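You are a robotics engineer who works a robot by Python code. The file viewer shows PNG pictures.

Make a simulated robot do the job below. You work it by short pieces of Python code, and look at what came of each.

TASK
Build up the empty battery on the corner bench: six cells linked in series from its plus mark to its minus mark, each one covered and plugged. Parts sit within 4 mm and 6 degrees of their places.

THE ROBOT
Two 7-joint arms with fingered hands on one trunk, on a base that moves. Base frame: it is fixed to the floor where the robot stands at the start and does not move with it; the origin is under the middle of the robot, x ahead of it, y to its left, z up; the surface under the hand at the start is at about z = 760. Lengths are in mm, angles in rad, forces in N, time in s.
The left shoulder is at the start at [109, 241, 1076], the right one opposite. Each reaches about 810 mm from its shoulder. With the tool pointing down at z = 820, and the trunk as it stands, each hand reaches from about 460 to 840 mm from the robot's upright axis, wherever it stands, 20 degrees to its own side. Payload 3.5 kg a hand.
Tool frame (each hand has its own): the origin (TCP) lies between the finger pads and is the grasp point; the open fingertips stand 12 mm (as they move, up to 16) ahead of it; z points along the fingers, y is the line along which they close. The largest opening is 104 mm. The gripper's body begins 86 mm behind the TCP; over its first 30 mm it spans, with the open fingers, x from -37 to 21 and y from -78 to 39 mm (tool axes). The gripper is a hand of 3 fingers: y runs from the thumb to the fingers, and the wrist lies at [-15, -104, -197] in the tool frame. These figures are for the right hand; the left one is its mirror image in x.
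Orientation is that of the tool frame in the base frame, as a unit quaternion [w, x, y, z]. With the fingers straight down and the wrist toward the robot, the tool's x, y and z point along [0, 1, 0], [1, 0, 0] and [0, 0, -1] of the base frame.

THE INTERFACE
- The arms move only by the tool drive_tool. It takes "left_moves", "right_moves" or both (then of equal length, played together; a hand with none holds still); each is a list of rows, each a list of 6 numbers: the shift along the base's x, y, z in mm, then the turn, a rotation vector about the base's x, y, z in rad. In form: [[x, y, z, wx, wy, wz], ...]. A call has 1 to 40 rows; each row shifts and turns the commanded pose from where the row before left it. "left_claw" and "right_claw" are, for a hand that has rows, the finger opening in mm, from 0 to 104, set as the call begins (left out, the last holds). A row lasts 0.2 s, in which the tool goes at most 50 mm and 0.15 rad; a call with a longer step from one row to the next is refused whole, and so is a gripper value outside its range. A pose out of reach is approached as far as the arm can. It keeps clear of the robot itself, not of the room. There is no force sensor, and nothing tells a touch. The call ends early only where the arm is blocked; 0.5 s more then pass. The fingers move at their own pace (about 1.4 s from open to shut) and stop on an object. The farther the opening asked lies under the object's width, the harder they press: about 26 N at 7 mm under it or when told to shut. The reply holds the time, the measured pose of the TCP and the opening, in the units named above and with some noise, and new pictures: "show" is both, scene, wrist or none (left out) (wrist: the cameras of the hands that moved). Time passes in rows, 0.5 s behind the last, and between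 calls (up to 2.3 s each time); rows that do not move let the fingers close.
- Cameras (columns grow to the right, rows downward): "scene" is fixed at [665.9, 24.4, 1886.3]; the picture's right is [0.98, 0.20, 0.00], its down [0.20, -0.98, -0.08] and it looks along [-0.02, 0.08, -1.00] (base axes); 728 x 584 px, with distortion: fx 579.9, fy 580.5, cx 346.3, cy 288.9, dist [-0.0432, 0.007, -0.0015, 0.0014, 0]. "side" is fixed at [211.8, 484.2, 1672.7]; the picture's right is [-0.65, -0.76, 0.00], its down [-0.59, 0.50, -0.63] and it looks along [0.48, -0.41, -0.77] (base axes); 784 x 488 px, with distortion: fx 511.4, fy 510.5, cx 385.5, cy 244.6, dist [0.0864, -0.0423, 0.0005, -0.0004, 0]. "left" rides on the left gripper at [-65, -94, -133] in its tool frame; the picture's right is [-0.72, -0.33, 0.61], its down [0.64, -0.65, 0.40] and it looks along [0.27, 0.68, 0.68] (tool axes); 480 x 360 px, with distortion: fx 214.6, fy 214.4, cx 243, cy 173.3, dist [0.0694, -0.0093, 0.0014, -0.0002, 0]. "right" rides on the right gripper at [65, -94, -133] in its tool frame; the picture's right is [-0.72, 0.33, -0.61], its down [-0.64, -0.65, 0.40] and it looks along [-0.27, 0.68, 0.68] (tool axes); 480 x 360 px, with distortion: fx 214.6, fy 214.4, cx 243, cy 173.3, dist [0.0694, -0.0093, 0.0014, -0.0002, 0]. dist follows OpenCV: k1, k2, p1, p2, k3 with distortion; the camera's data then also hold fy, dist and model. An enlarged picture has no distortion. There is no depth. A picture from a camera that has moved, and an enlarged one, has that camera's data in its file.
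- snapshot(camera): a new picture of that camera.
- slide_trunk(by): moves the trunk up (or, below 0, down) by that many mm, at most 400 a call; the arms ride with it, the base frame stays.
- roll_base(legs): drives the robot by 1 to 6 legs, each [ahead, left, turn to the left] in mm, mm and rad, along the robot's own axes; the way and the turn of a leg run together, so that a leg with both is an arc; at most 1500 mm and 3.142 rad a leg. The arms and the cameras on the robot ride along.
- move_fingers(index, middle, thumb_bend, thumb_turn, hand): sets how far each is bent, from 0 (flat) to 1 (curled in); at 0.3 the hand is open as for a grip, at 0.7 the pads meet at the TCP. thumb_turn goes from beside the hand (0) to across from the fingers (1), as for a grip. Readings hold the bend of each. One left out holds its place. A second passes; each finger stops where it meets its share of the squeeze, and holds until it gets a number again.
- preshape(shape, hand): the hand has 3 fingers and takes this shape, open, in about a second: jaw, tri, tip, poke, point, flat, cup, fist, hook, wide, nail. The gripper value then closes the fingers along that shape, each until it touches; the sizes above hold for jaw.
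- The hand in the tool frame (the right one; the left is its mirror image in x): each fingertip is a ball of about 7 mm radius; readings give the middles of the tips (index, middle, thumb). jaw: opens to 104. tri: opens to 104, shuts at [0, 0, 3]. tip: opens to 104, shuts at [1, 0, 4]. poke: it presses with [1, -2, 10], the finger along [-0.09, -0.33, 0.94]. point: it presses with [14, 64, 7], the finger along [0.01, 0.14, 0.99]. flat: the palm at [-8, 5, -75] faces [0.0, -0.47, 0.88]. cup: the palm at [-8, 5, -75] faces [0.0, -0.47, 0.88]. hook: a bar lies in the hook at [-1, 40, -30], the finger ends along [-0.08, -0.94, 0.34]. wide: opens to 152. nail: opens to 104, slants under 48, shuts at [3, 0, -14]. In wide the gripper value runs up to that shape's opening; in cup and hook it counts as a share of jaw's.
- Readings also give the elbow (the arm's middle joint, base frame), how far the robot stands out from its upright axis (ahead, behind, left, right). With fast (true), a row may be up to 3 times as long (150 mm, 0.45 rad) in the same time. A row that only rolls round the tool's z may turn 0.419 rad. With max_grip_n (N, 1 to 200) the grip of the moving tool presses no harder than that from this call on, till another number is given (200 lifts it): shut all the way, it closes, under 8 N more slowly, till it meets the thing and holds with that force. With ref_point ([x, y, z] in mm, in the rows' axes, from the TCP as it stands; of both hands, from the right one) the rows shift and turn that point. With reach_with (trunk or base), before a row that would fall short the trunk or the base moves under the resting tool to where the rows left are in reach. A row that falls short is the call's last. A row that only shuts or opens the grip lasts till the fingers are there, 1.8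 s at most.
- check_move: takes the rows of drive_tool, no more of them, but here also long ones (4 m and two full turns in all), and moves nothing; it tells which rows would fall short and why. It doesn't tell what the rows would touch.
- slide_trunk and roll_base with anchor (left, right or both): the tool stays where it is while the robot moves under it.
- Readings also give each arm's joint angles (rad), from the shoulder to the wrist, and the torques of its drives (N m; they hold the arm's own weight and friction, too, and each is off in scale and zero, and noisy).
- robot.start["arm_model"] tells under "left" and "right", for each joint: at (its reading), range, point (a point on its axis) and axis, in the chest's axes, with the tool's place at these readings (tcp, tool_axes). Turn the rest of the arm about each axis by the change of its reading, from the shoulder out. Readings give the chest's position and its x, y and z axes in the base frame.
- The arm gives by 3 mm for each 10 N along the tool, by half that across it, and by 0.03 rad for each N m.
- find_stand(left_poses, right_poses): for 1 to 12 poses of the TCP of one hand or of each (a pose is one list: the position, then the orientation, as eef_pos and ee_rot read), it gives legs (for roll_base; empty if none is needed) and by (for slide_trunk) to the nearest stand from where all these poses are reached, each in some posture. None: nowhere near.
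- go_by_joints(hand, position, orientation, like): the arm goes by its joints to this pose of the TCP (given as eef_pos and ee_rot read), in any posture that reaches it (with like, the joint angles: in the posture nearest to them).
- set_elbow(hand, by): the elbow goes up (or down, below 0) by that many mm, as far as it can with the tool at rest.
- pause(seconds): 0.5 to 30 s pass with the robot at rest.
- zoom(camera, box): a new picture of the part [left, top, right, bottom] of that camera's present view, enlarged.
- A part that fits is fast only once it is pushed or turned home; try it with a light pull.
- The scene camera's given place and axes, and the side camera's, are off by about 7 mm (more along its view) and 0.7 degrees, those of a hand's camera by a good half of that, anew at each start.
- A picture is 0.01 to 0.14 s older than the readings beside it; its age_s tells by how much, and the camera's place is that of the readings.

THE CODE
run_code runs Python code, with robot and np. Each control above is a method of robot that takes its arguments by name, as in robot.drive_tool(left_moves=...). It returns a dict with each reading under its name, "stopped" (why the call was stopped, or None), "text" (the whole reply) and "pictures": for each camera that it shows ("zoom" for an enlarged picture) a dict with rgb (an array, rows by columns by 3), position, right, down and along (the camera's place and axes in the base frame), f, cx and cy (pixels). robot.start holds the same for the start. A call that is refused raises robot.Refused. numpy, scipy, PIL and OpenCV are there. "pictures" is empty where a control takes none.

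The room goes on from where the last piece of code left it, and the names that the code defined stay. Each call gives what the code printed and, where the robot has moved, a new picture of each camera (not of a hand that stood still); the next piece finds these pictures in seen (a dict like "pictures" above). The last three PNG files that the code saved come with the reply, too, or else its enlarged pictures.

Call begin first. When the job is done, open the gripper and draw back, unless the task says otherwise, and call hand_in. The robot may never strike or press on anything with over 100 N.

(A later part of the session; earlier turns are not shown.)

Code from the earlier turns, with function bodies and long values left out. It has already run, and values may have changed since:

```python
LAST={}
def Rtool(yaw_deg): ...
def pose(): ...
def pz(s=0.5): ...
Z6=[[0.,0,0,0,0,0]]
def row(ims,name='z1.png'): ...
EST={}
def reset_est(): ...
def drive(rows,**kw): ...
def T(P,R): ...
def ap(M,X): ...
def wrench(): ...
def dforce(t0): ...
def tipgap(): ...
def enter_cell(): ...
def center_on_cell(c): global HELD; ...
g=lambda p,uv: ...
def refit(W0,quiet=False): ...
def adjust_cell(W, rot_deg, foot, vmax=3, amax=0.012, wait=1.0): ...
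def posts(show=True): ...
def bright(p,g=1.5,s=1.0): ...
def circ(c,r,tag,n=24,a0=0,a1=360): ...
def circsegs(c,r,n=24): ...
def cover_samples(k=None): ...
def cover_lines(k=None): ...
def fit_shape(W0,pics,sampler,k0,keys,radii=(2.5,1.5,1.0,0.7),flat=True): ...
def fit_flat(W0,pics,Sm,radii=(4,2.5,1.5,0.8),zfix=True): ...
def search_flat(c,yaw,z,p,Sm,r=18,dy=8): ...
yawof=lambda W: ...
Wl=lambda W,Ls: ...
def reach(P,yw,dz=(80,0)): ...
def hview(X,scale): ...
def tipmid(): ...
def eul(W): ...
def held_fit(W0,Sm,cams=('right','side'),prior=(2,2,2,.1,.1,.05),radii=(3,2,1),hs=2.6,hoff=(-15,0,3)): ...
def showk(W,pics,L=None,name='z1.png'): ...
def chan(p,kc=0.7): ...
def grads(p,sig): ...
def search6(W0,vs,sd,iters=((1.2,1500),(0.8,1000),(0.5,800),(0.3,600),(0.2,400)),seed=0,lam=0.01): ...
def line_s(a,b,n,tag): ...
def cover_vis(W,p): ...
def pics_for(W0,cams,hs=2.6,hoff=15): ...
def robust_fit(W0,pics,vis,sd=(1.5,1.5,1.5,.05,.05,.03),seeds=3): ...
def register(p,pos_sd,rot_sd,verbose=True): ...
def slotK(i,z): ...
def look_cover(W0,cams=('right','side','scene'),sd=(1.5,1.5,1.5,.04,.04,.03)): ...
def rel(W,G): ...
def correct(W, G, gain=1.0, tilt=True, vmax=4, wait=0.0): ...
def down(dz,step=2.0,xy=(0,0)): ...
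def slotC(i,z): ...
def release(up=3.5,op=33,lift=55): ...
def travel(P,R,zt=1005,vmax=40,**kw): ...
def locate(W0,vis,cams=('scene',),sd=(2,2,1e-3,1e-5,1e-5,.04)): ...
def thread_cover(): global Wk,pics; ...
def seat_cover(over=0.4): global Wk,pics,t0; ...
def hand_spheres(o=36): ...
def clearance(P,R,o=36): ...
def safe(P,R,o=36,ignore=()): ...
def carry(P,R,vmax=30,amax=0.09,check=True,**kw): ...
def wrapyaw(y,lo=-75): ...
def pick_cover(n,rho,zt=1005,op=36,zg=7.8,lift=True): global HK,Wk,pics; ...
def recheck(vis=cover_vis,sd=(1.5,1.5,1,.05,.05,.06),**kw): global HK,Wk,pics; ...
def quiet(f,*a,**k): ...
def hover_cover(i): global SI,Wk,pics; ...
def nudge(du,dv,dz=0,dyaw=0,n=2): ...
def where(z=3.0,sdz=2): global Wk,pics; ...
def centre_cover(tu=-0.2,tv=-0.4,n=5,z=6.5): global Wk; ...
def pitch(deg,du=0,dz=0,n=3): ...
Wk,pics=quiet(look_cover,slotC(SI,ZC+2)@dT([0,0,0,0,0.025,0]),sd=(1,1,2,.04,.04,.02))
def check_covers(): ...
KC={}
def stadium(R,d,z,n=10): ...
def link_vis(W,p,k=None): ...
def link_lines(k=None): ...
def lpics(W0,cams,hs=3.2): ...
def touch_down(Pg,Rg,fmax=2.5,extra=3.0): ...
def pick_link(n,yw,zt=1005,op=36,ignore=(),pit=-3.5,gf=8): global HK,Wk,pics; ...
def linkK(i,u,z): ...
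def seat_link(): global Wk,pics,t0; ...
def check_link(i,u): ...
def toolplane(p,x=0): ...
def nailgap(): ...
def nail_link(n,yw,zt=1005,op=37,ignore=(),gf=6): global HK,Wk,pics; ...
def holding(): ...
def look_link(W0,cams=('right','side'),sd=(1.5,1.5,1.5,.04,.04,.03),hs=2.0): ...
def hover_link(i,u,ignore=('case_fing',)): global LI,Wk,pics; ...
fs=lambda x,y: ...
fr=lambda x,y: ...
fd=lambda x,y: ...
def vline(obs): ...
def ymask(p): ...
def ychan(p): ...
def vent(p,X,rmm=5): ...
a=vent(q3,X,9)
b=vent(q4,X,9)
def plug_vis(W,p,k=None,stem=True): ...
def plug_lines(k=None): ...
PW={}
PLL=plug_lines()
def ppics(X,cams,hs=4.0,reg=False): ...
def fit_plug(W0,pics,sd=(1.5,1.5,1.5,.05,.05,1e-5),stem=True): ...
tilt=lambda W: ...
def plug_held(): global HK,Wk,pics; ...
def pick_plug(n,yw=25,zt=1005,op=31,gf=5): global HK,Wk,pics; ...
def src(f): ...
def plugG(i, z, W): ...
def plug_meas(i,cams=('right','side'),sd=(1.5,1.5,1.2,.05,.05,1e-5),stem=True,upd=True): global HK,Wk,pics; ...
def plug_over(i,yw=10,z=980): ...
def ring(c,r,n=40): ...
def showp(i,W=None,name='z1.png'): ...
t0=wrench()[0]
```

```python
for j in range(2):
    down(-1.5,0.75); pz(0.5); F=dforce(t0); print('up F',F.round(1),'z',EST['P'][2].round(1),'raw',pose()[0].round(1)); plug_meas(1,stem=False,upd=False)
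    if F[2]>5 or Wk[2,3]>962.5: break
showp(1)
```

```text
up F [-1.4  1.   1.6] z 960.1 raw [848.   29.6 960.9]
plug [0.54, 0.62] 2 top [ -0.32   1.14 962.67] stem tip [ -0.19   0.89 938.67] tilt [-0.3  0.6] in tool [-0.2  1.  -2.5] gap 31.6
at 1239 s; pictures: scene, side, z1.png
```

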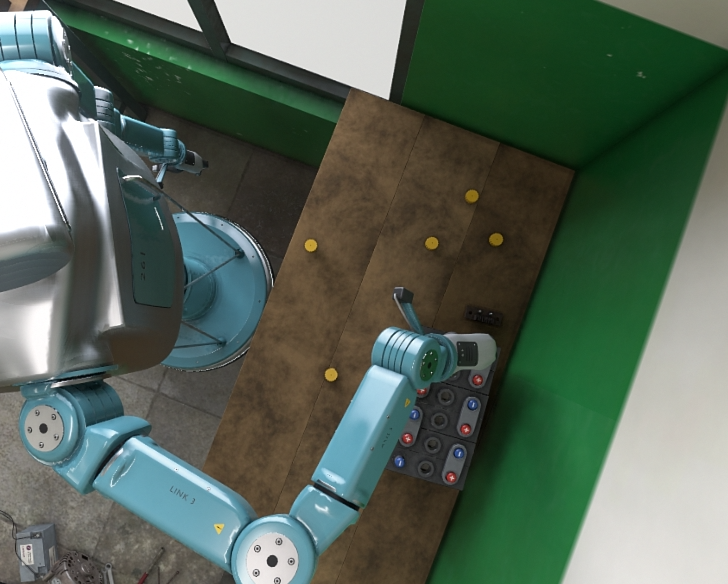

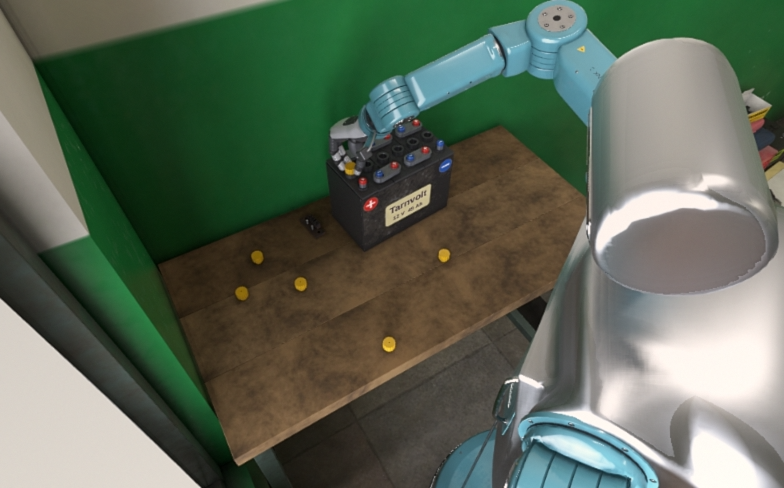

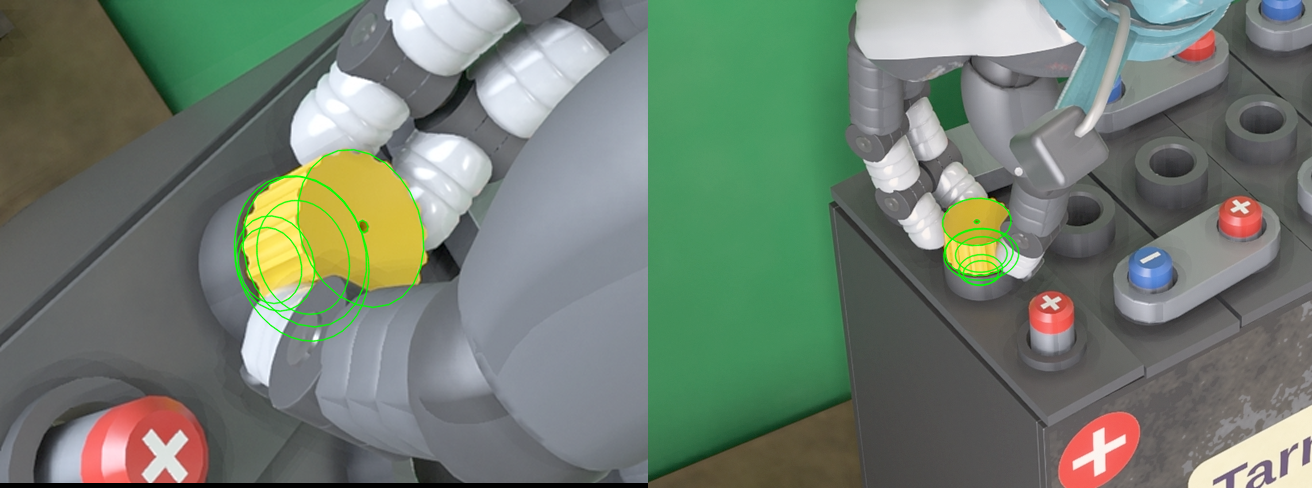

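```python
down(4,1); pz(0.5); print('F',dforce(t0).round(1)); plug_meas(1,stem=False,upd=False)
drive(Z6*2,max_grip_n=14); pz(0.8); print('F',dforce(t0).round(1),LAST['right_fingertips']); plug_meas(1,stem=False,upd=False)
tot=0
for j in range(6):
    down(2,1); tot+=2; pz(0.5); F=dforce(t0); print('F',F.round(1),'raw',pose()[0].round(1),LAST['right_fingertips']); plug_meas(1,stem=False,upd=False)
    if np.abs(F).max()>16 or pose()[0][2]<953: break
showp(1); print(tot)
```

```text
F [-1.4  0.5 -0.4]
plug [0.58, 0.62] 2 top [  0.22  -0.6  959.9 ] stem tip [ -0.08  -0.39 935.9 ] tilt [ 0.7 -0.5] in tool [-2.1  1.3 -3.1] gap 31.2
F [-0.9  1.  -0.3] [[7.9, 15.1, 4.5], [-9.6, 15.0, 3.0], [-0.2, -15.4, 2.6]]
plug [0.58, 0.52] 2 top [  0.05  -0.37 960.11] stem tip [ -0.22  -0.06 936.12] tilt [ 0.6 -0.7] in tool [-1.9  1.2 -3.1] gap 30.4
F [-1.   0.4 -2.4] raw [846.9  29.6 957.1] [[7.9, 15.1, 4.5], [-8.8, 14.9, 4.2], [-0.8, -15.3, 3.3]]
plug [0.54, 0.52] 2 top [  0.12  -0.43 959.91] stem tip [  0.08   0.24 935.92] tilt [ 0.1 -1.6] in tool [-2.   1.3 -4.1] gap 30.3
F [-0.7  1.1 -5.2] raw [847.1  28.3 957. ] [[7.9, 15.1, 4.5], [-8.8, 14.9, 4.2], [-0.8, -15.3, 3.3]]
plug [0.58, 0.56] 2 top [ -0.03  -0.29 960.21] stem tip [ -0.19   0.22 936.21] tilt [ 0.4 -1.2] in tool [-0.5  1.2 -3.2] gap 30.3
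F [-0.8  3.  -7.7] raw [847.3  28.5 956.7] [[7.9, 15.1, 4.5], [-9.3, 14.4, 2.5], [-0.8, -15.3, 3.3]]
plug [0.6, 0.54] 2 top [  0.35  -0.57 959.7 ] stem tip [  0.31  -0.07 935.7 ] tilt [ 0.1 -1.2] in tool [-0.9  1.4 -3.7] gap 30.0
F [ -0.7   3.5 -10.4] raw [848.5  30.8 956.9] [[7.9, 15.1, 4.5], [-9.3, 14.4, 2.5], [-0.8, -15.3, 3.3]]
plug [0.54, 0.46] 2 top [ -0.19  -0.26 960.36] stem tip [ -0.31   0.11 936.36] tilt [ 0.3 -0.9] in tool [-0.7  0.6 -3.8] gap 30.0
F [ -3.5   2.9 -11.2] raw [848.3  30.9 956.9] [[7.9, 15.1, 4.5], [-9.3, 14.4, 2.5], [-0.8, -15.3, 3.3]]
plug [0.58, 0.52] 2 top [ -0.05  -0.39 960.11] stem tip [ -0.13   0.01 936.12] tilt [ 0.2 -1. ] in tool [-2.   0.1 -4.2] gap 30.0
F [ -4.2   1.9 -12.8] raw [848.5  30.8 956.5] [[7.9, 15.1, 4.5], [-9.3, 14.4, 2.5], [-0.8, -15.3, 3.3]]
plug [0.52, 0.54] 2 top [ -0.03  -0.3  960.15] stem tip [ -0.23   0.01 936.15] tilt [ 0.5 -0.8] in tool [-2.8 -0.4 -3.2] gap 30.0
12
at 1249 s; pictures: scene, right, side, z1.png
```

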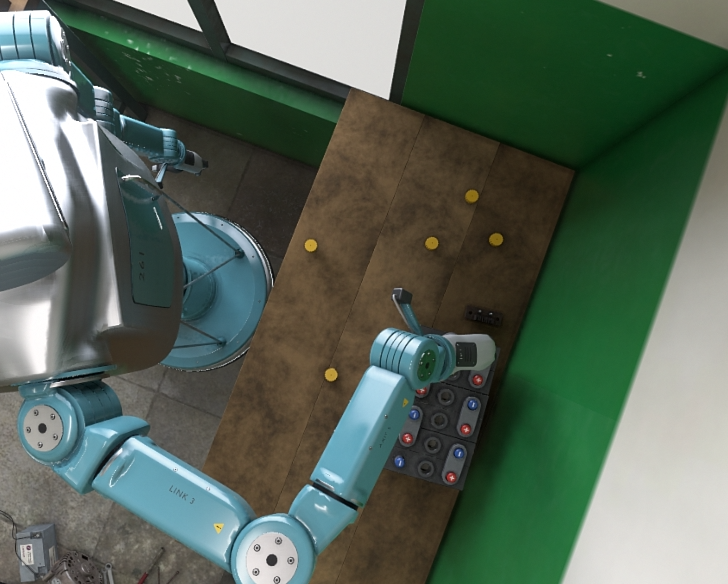

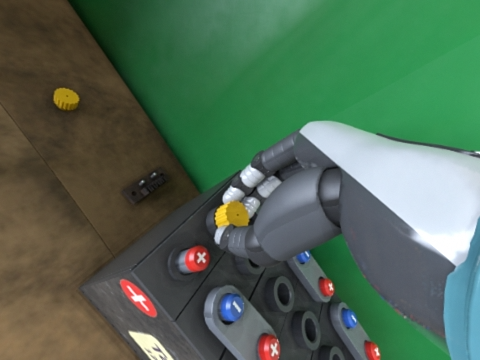

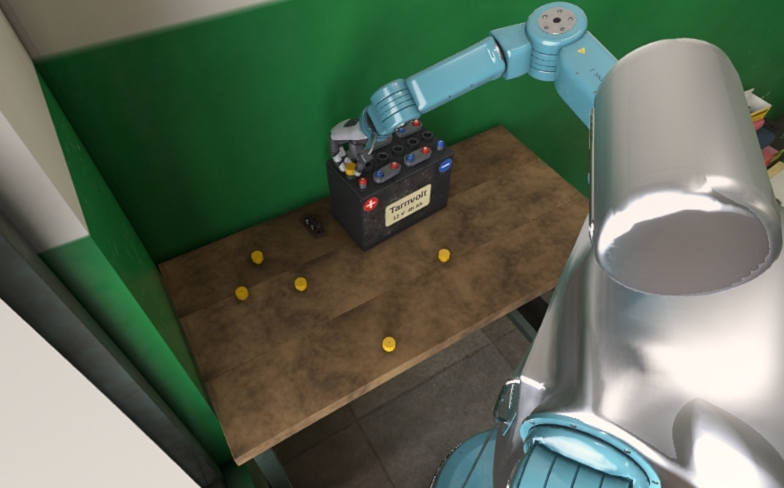

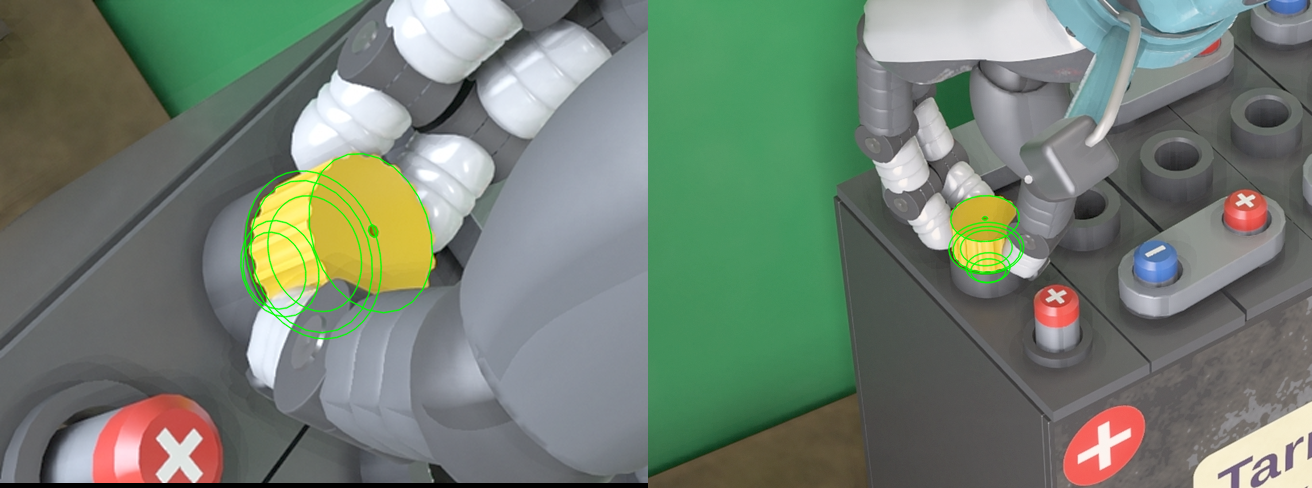

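```python
down(-9,1.5); pz(0.5); reset_est(); print('F',dforce(t0).round(1),yawof(EST['R']))
print(clearance(EST['P'],Rtool(-20),24))
rp=(np.r_[KC[1][:2,3],EST['P'][2]]-EST['P']); print(rp)
for j in range(2):
    drive([[0,0,0,0,0,float(np.radians(-3))]]*5); pz(0.5); print('turn',yawof(pose()[1]),'F',dforce(t0).round(1),np.array(LAST['right_joint torques']).round(2),pose()[0].round(1)); plug_meas(1,stem=False,upd=False)
showp(1)
```

```text
F [-3.4  1.5 -3.1] 99.7349334052062
{'case_fing': 9, 'back_fing': 80, 'left_fing': 394, 'case_body': 85, 'back_body': 91, 'left_body': 300}
[ 0.33 -2.13  0.  ]
turn 84.9678187696631 F [-0.7 -0.8 -2.6] [ 8.6   0.1   4.   -1.48  0.01  0.07 -0.08] [847.5  30.2 957.4]
plug [0.58, 0.44] 2 top [ -0.89  -0.15 961.03] stem tip [ -0.91   0.19 937.04] tilt [ 0.  -0.8] in tool [-2.4 -0.  -3.6] gap 30.4
turn 70.03910504100989 F [-3.1 -1.2 -1.6] [ 8.75 -0.15  3.94 -0.88  0.29  0.02 -0.13] [847.4  29.3 955.4]
plug [0.58, 0.29] 1 top [ -0.76  -0.53 961.05] stem tip [ -0.53  -0.42 937.05] tilt [-0.5 -0.2] in tool [-2.1  0.7 -4.7] gap 30.9
at 1254 s; pictures: scene, right, side, z1.png
```

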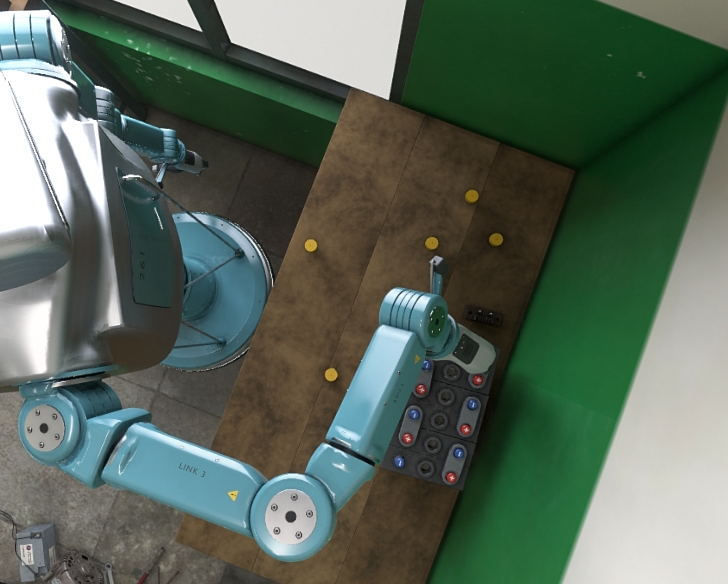

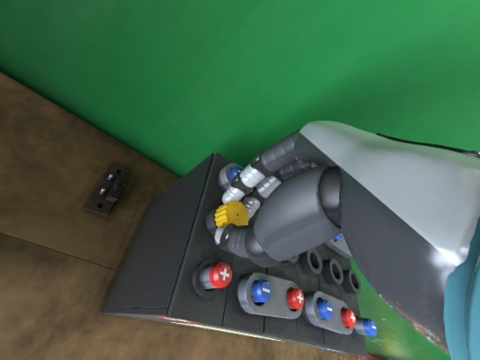

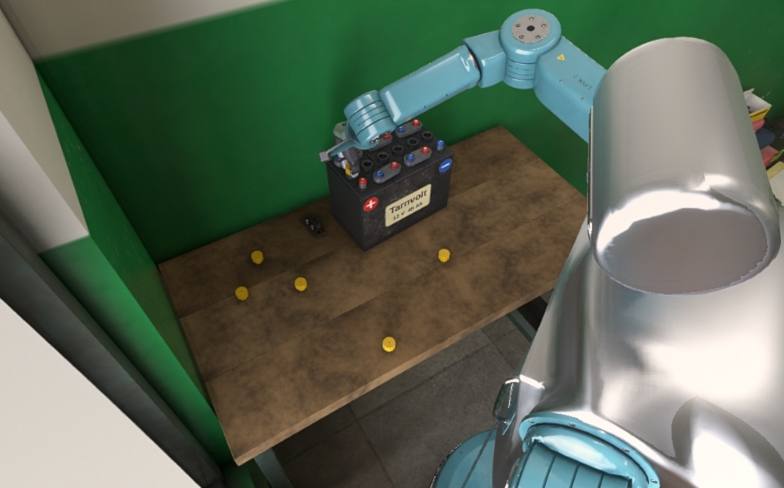

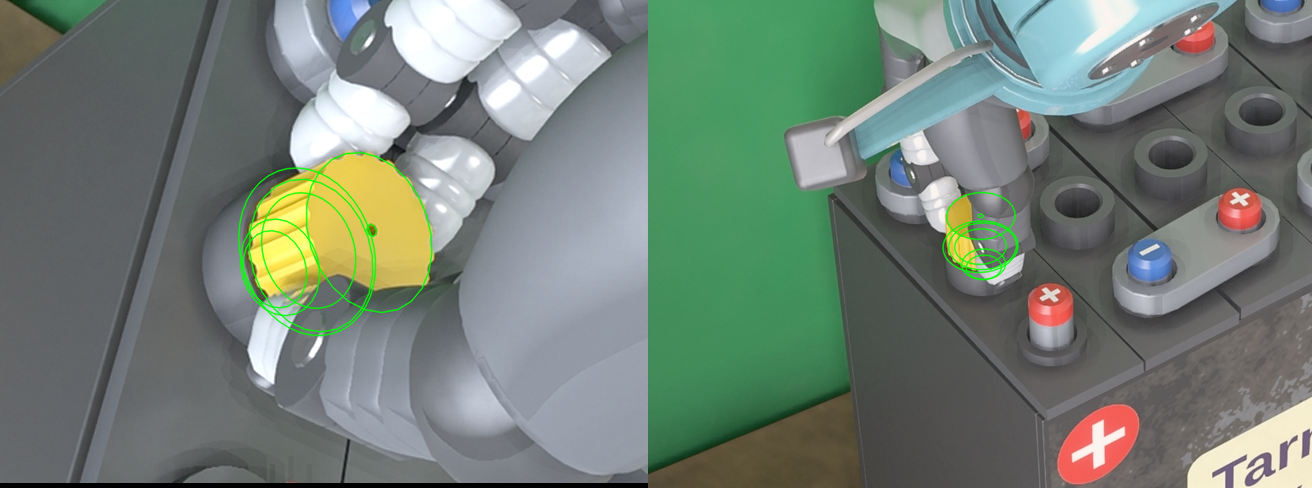

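```python
t1=wrench()[0]; ims=[]
X=np.r_[KC[1][:2,3],948]
ims.append(bright(hview(X,4)) if False else np.asarray(hview(X,4)['rgb']))
for j in range(4):
    down(-1.5,0.75); pz(0.5); F=dforce(t1); print('up F',F.round(1),'raw',pose()[0].round(1)); plug_meas(1,stem=False,upd=False)
    if F[2]>6 or Wk[2,3]>963: break
ims.append(np.asarray(hview(X,4)['rgb'])); row(ims,'z2.png'); showp(1); print(j)
```

```text
up F [ 0.7 -0.5  2.8] raw [846.8  29.  956.7]
plug [0.54, 0.29] 1 top [ -0.44  -0.79 960.92] stem tip [  0.02  -0.07 936.93] tilt [-1.1 -1.7] in tool [-1.8  1.1 -4. ] gap 31.3
up F [1.3 0.7 2.1] raw [846.7  28.7 956.9]
plug [0.5, 0.25] 1 top [ -0.7   -0.48 961.41] stem tip [ -1.08   0.3  937.42] tilt [ 0.9 -1.9] in tool [-1.2  1.  -3.5] gap 27.4
up F [2.9 1.4 3.4] raw [846.7  29.5 958.9]
plug [0.5, 0.21] 1 top [ -0.27  -0.5  962.9 ] stem tip [ -0.56  -0.15 938.9 ] tilt [ 0.7 -0.8] in tool [-1.1  1.6 -3.7] gap 27.4
up F [0.2 1.2 4.8] raw [845.9  28.4 960. ]
plug [0.52, 0.19] 1 top [ -1.02  -0.28 964.25] stem tip [ -1.2    0.41 940.26] tilt [ 0.4 -1.7] in tool [-0.7  1.  -3.8] gap 27.8
3
at 1259 s; pictures: scene, right, side, z2.png, z1.png
```

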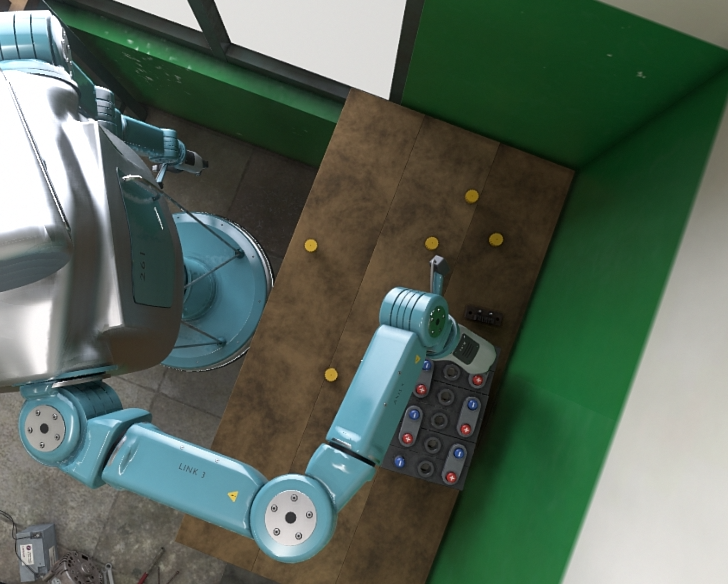

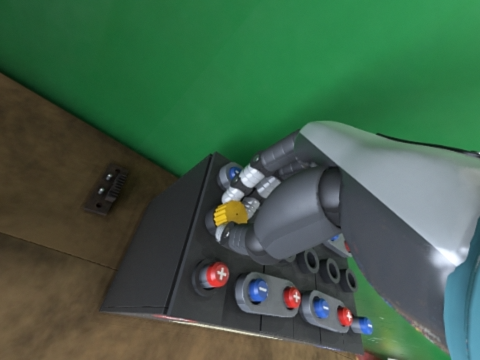

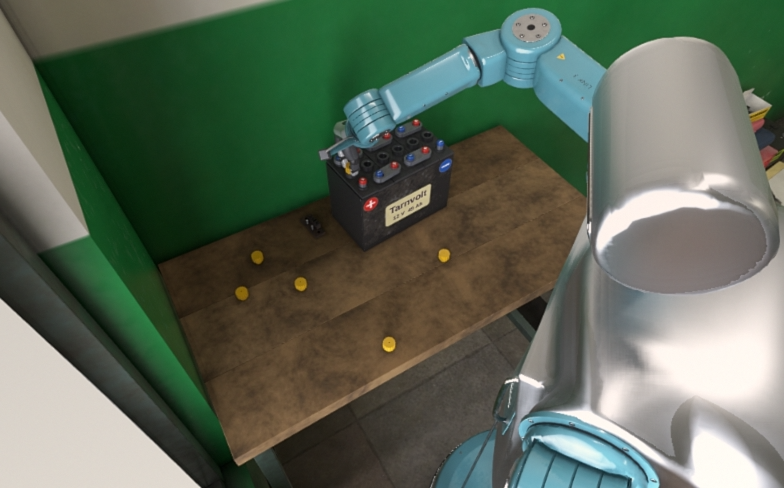

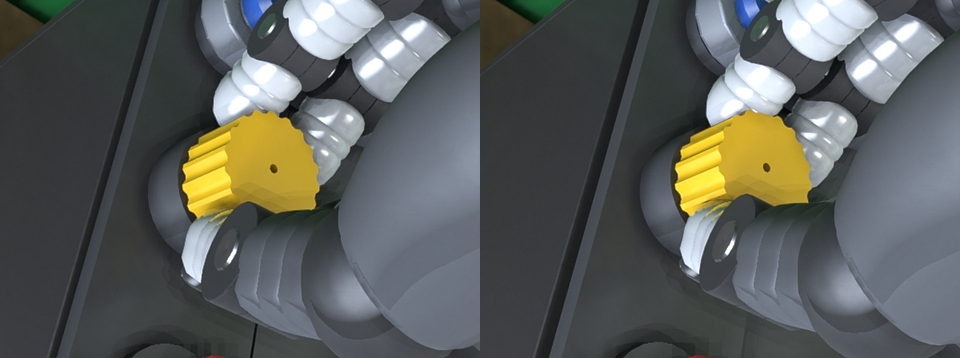

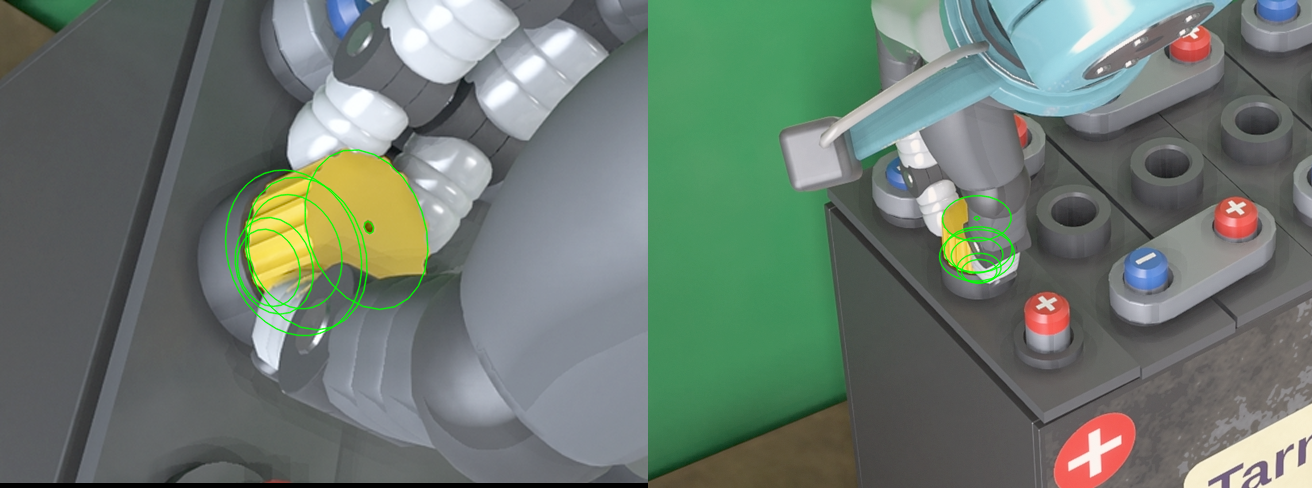

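```python
print(LAST['right_fingertips'])
down(6,1); pz(0.4); print(dforce(t1).round(1)); down(2,1); pz(0.5); print(dforce(t1).round(1),pose()[0].round(1)); plug_meas(1,stem=False,upd=False)
a=np.asarray(hview(X,4)['rgb'])
down(-2,1); drive(Z6*2,right_claw=29,max_grip_n=200); pz(0.6); reset_est(); print(LAST['right_fingertips'])
b=np.asarray(hview(X,4)['rgb']); row([a,b],'z2.png')
```

```text
[[9.1, 14.2, 2.2], [-9.2, 14.1, 3.1], [0.1, -13.6, 2.0]]
Traceback (most recent call last):
  File "code194", line 2, in <module>
    down(6,1); pz(0.4); print(dforce(t1).round(1)); down(2,1); pz(0.5); print(dforce(t1).round(1),pose()[0].round(1)); plug_meas(1,stem=False,upd=False)
               ~~^^^^^
  File "code16", line 5, in pz
    def pz(s=0.5): rd(robot.pause(seconds=s))
                      ~~~~~~~~~~~^^^^^^^^^^^
Refused: 0.4 is not a number from 0.5 to 30
at 1261 s; pictures: scene, side
```

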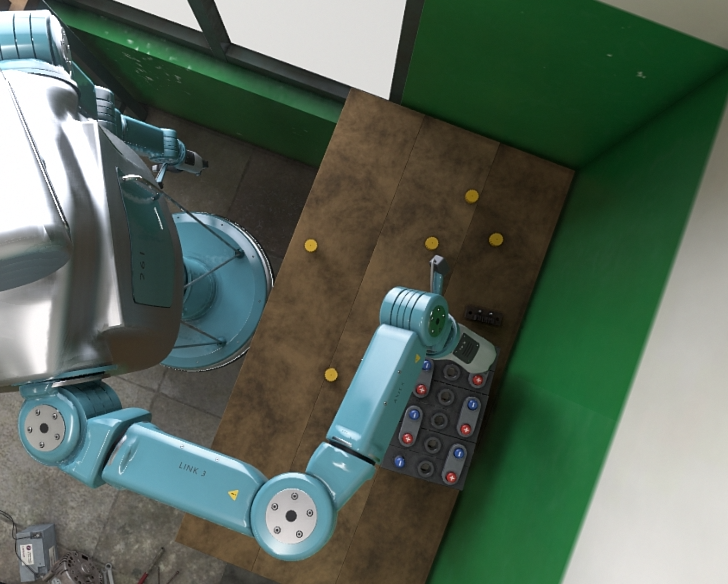

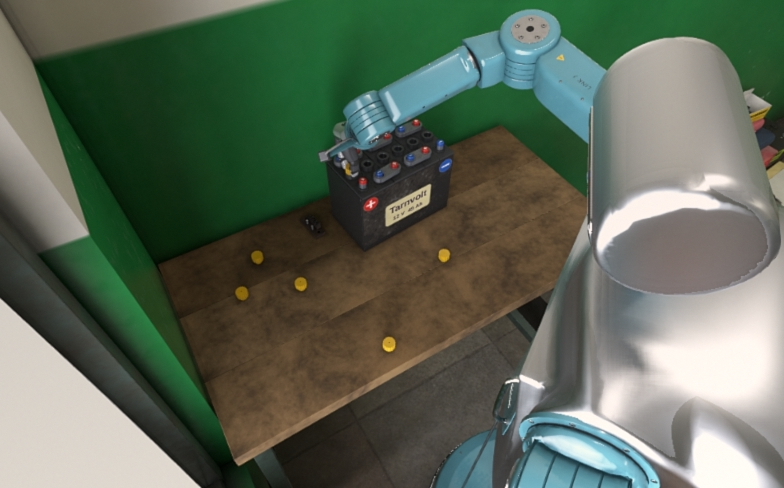

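```python
pz(0.5); print(dforce(t1).round(1),pose()[0].round(1)); down(2,1); pz(0.5); print(dforce(t1).round(1),pose()[0].round(1)); plug_meas(1,stem=False,upd=False)
a=np.asarray(hview(X,4)['rgb'])
down(-2,1); drive(Z6*2,right_claw=29,max_grip_n=200); pz(0.6); reset_est(); print(LAST['right_fingertips'])
b=np.asarray(hview(X,4)['rgb']); row([a,b],'z2.png')
```

```text
[-0.9 -0.7  0.7] [847.   30.3 956.1]
[-0.9  0.  -2.1] [847.   30.2 955.8]
plug [0.44, 0.27] 1 top [ -0.86   0.06 961.3 ] stem tip [ -1.41   0.15 937.31] tilt [ 1.3 -0.2] in tool [-1.6  1.1 -5.4] gap 27.0
[[8.3, 21.1, 3.8], [-9.4, 21.3, 3.7], [0.5, -22.3, 3.4]]
at 1265 s; pictures: scene, right, side, z2.png
```

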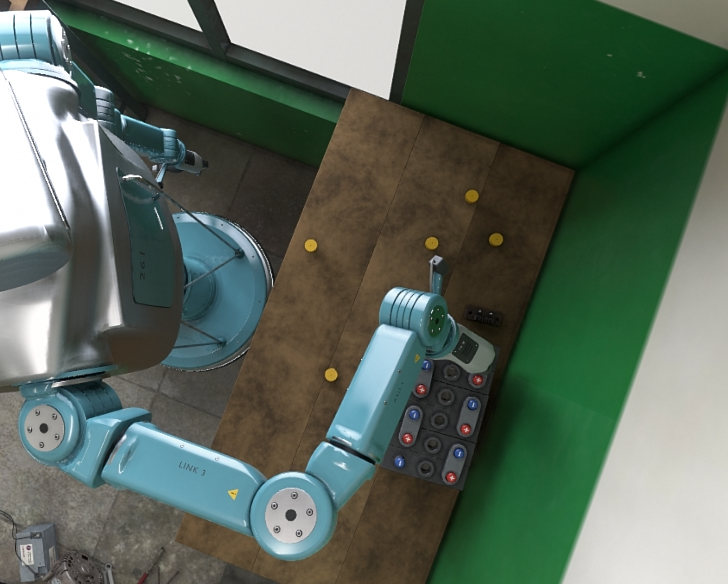

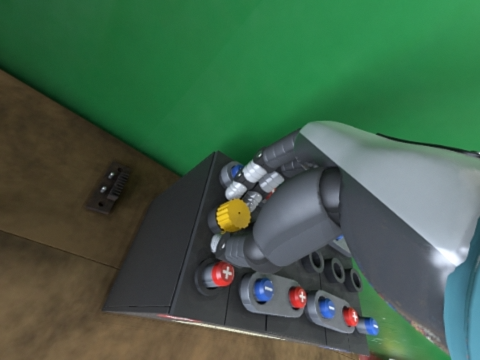

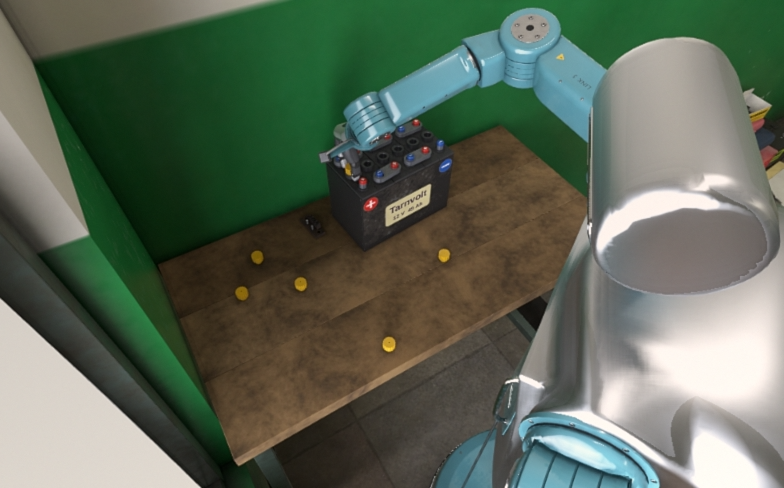

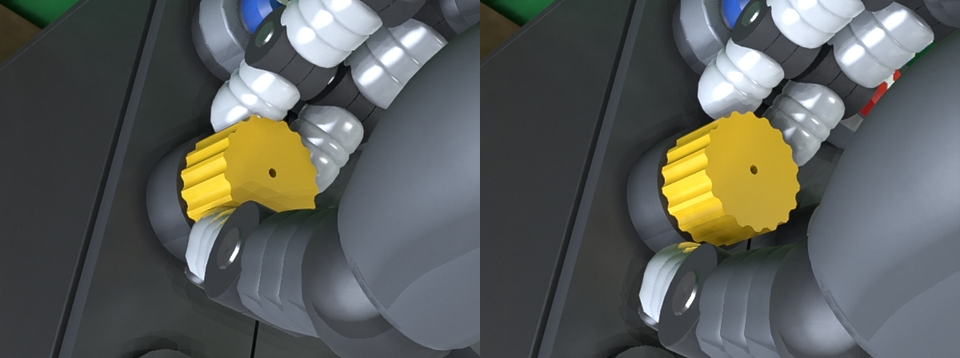

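```python
drive([[0,0,4,0,0,0]]*2+[[0,0,8,0,0,0]]+[[0,0,18,0,0,0]]*2)
quiet(pick_plug,'P3',25)
def check_plug(i):
    W0=T(np.r_[KC[i][:2,3],960.5],np.eye(3)); pp=ppics(ap(W0,[0,0,-8]),('scene','side'),reg=True); W,sc,nv=fit_plug(W0,pp,sd=(1,1,1.5,.03,.03,1e-5),stem=False)
    print('plug',i,sc,nv,(W[:3,3]-np.r_[KC[i][:2,3],0]).round(2),'tilt',tilt(W)); return W,pp
W,pp=check_plug(1); showk(W,pp,PLL)
```

```text
hand cam [-0.37  0.41  0.  ]
  centre [-0.72 -0.43  0.  ]
gap 31.0
held [0.58] 1 top in tool [-0.2 -0.  -3.2] tilt [ 1.8 -0.4] [[7.9, 15.5, 3.4], [-8.1, 15.1, 4.0], [0.4, -15.7, 2.3]]
plug 1 [0.5, 0.42] 2 [ -0.45  -0.14 960.73] tilt [-0.2  0.7]
at 1277 s; pictures: scene, right, side, z1.png
```

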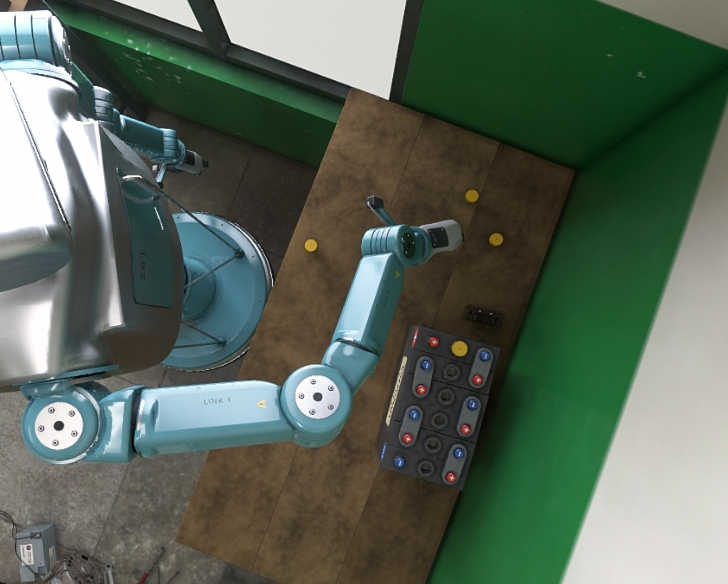

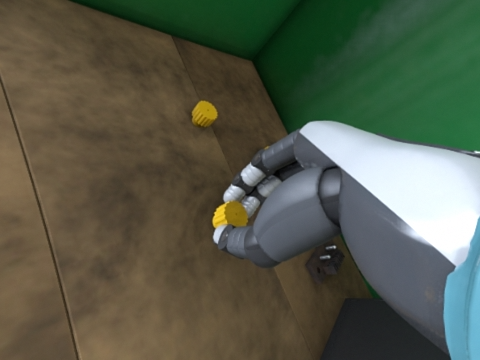

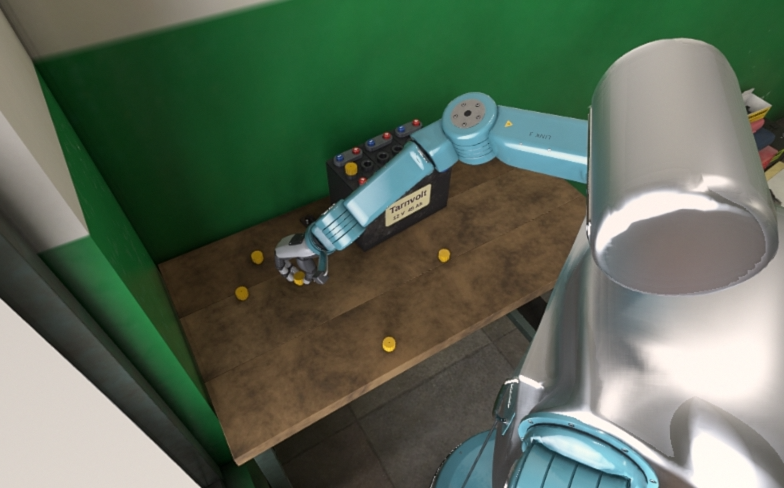

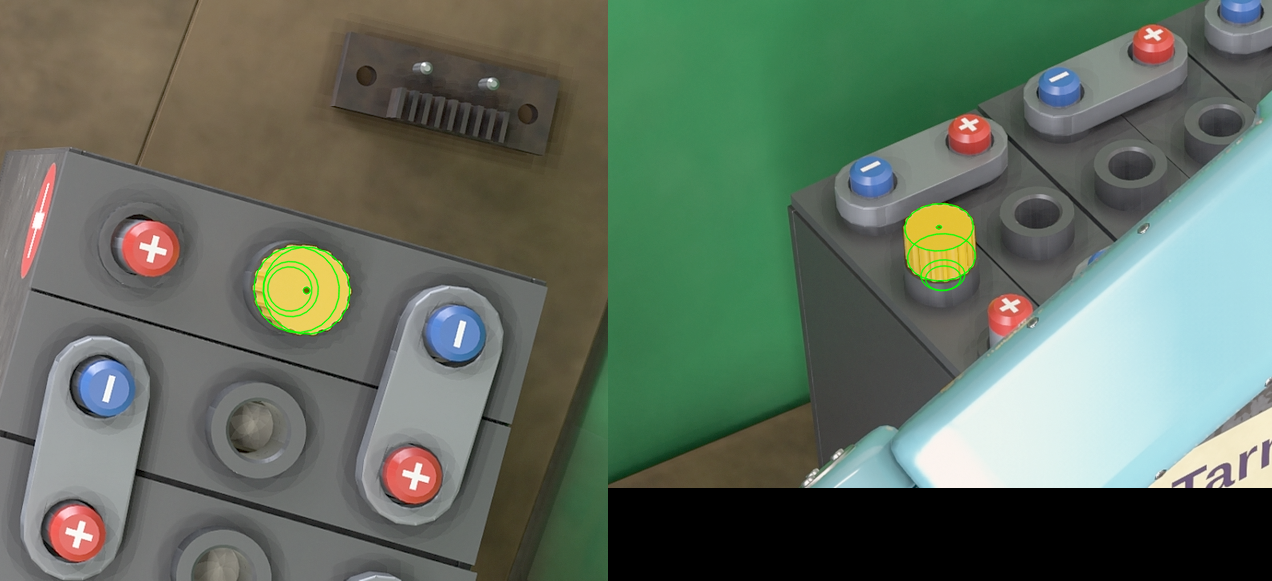

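```python
def hover_plug(i,yw=10):
    plug_over(i,yw,984); sc=plug_meas(i)
    if min(sc)<0.3 or tipgap()<27: showp(i); raise RuntimeError('fit')
    correct(Wk,plugG(i,976,Wk),gain=0.8,vmax=3,wait=0.5)
    for j in range(4):
        sc=plug_meas(i)
        if min(sc)<0.3 or tipgap()<27: showp(i); raise RuntimeError('fit')
        e=ap(Wk,[0,0,-20])[:2]-KC[i][:2,3]
        if np.linalg.norm(e)<0.8 and np.abs(tilt(Wk)).max()<2 and Wk[2,3]<975: break
        correct(Wk,plugG(i,973.5,Wk),gain=0.7,tilt=bool(np.abs(tilt(Wk)).max()>1.5),vmax=1.5,wait=0.5)
    showp(i)
def seat_plug(i):
    t0=wrench()[0]
    for j in range(8):
        dz=min(4,max(1.5,Wk[2,3]-960.3)); e=KC[i][:2,3]-ap(Wk,[0,0,-12])[:2]
        down(dz,1.5,xy=np.clip(0.5*e,-0.6,0.6)); pz(0.5); F=dforce(t0); print('F',F.round(1),end=' '); plug_meas(i,stem=False)
        if Wk[2,3]<961.2: break
        if np.abs(F).max()>6 or tipgap()<27 or np.abs(tilt(Wk)).max()>5: showp(i); raise RuntimeError('stuck')
    else: showp(i); raise RuntimeError('not down')
    down(7,1.4); pz(0.5); print('push F',dforce(t0).round(1),end=' '); plug_meas(i,stem=False,upd=False); showp(i)
    if Wk[2,3]>961.6: raise RuntimeError('high')
    down(-6,2); drive(Z6*2,right_claw=29,max_grip_n=200); pz(0.6); reset_est(); drive([[0,0,4,0,0,0]]*2+[[0,0,8,0,0,0]]+[[0,0,18,0,0,0]]*2)
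quiet(hover_plug,2)
```

```text
plug [0.6, 0.61] 2 top [ -0.13   0.02 984.  ] stem tip [ -0.27  -0.54 960.01] tilt [0.3 1.3] in tool [-1.3  0.3 -2.9] gap 32.2
plug [0.53, 0.66] 2 top [  0.12  -0.47 975.37] stem tip [ -0.12  -0.65 951.37] tilt [0.6 0.4] in tool [-1.5  0.4 -2.4] gap 31.6
plug [0.52, 0.56] 2 top [  0.15  -0.41 973.09] stem tip [ -0.12  -0.47 949.09] tilt [0.6 0.1] in tool [-1.4  0.7 -2.1] gap 31.6
at 1287 s; pictures: scene, right, side, z1.png
```

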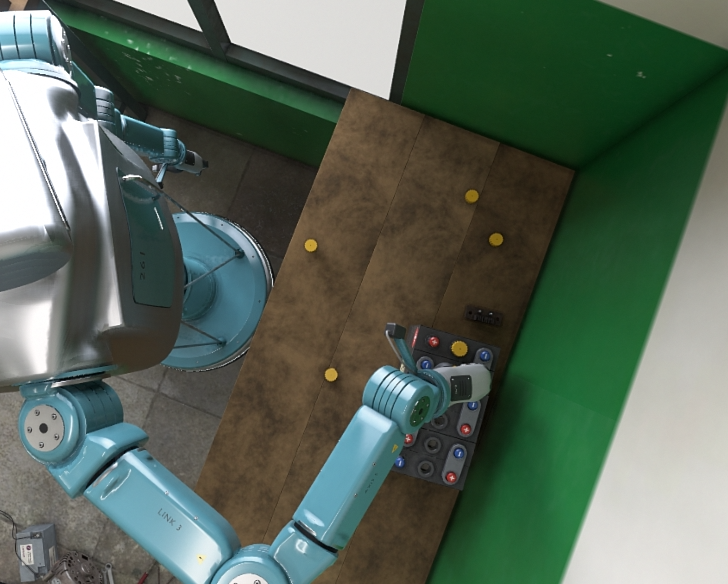

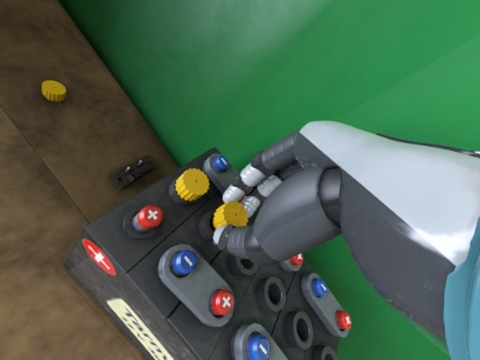

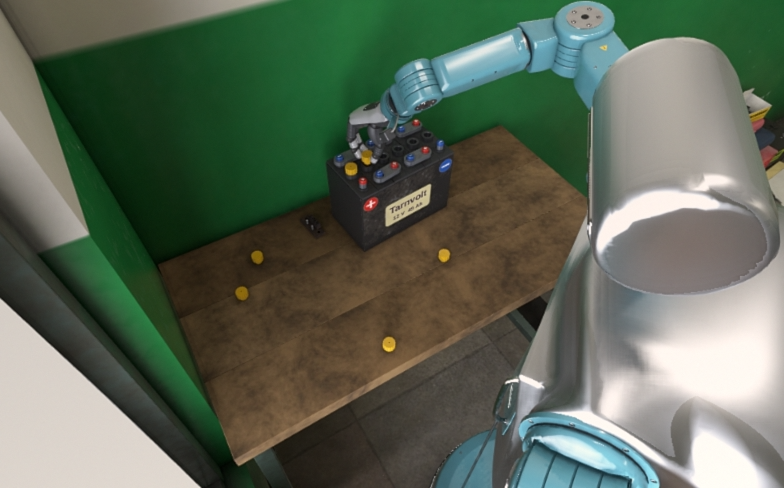

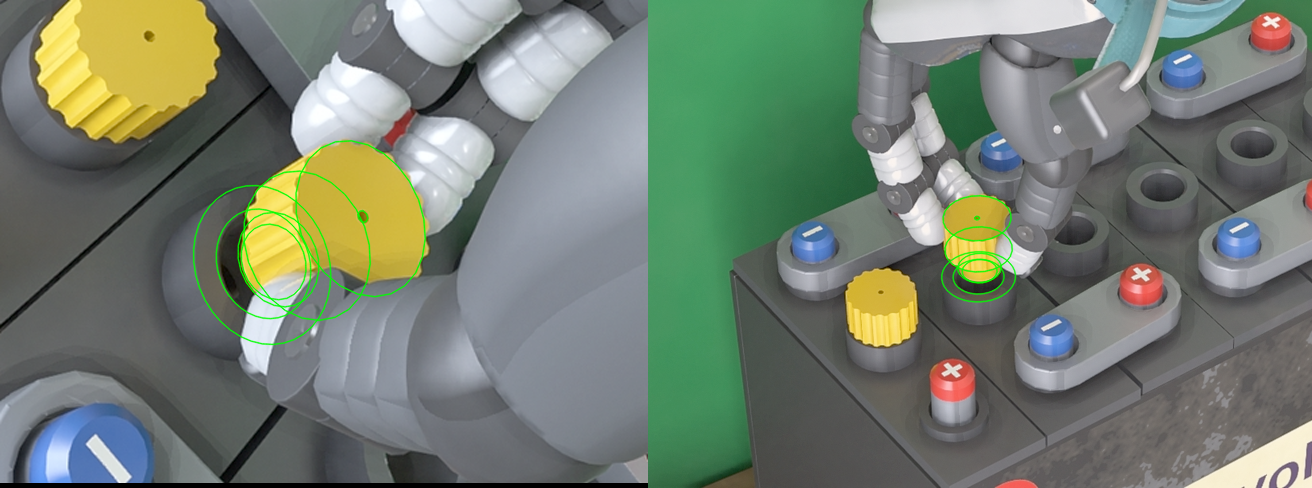

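```python
quiet(seat_plug,2)
```

```text
F [-0.7 -0.6  0.5] plug [0.5, 0.5] 2 top [ -0.01   0.74 969.54] stem tip [  0.02   0.91 945.55] tilt [-0.1 -0.4] in tool [-0.8  1.  -2.1] gap 31.6
F [-1.  -0.9  0.9] plug [0.5, 0.58] 2 top [ -0.58   0.1  966.89] stem tip [ -0.46  -0.64 942.9 ] tilt [-0.3  1.8] in tool [-1.2  0.5 -3.4] gap 31.6
F [ 0.8  0.5 -0.6] plug [0.52, 0.52] 2 top [  0.87   0.22 962.49] stem tip [  0.67  -0.26 938.5 ] tilt [0.5 1.2] in tool [-1.2  0.9 -3. ] gap 31.6
F [-0.8 -0.8  0.3] plug [0.54, 0.52] 2 top [  0.96   0.18 960.05] stem tip [  0.77   0.62 936.05] tilt [ 0.5 -1. ] in tool [-1.6  1.  -2.7] gap 31.6
push F [-1.3  0.7 -5.8] plug [0.52, 0.52] 2 top [  0.82  -0.53 959.74] stem tip [  0.5    0.03 935.75] tilt [ 0.8 -1.3] in tool [-2.3  0.3 -4.5] gap 31.6
at 1298 s; pictures: scene, right, side, z1.png
```

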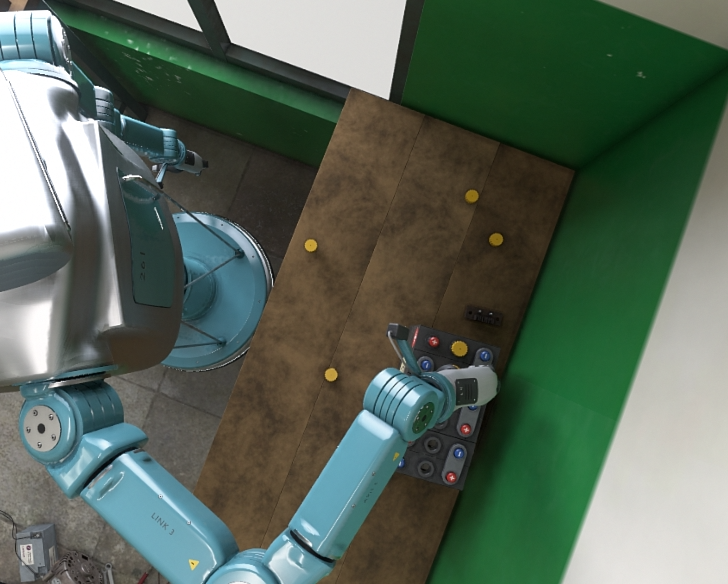

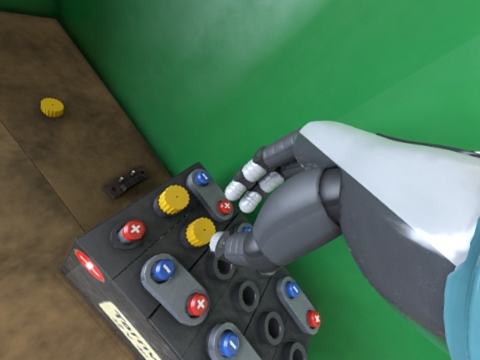

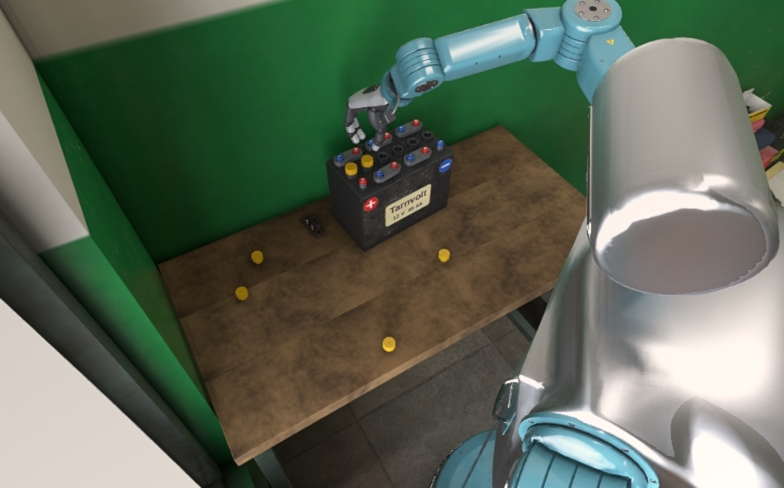

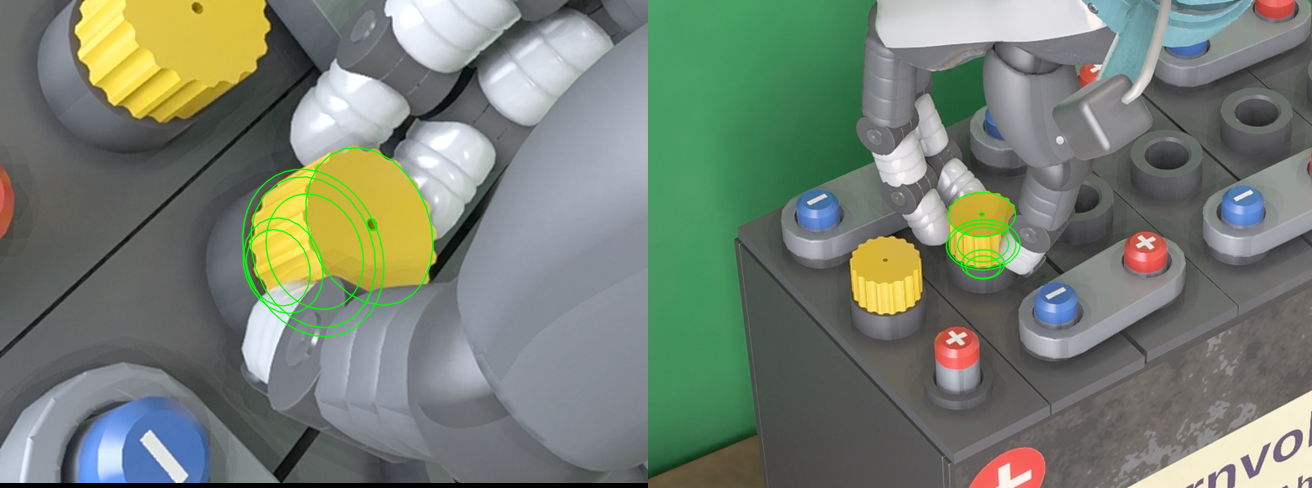

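```python
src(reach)
for n in ('P2','P1','P5','P6'):
    for yw in (10,25,40):
        P=np.r_[PW[n][:2],782]; print(n,yw,clearance(P,Rtool(yw),31)); reach(P,yw,0) if yw==25 else None
```

```text
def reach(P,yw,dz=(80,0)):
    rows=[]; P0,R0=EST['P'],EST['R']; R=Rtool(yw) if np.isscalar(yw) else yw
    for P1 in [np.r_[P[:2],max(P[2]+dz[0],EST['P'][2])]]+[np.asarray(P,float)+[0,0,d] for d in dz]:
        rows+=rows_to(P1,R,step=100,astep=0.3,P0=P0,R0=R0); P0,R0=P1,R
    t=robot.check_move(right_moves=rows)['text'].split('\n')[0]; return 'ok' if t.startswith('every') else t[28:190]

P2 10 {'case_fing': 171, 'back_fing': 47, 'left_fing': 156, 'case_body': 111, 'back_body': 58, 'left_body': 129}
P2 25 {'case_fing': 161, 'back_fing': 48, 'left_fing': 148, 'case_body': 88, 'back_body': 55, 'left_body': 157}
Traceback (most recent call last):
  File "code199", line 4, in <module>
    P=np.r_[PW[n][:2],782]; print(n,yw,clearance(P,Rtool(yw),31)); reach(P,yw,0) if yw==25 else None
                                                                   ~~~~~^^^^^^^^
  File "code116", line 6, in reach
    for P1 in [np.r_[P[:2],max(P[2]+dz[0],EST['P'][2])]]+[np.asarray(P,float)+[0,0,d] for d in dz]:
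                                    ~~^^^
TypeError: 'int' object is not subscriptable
at 1298 s; pictures: none, as the robot has not moved
```

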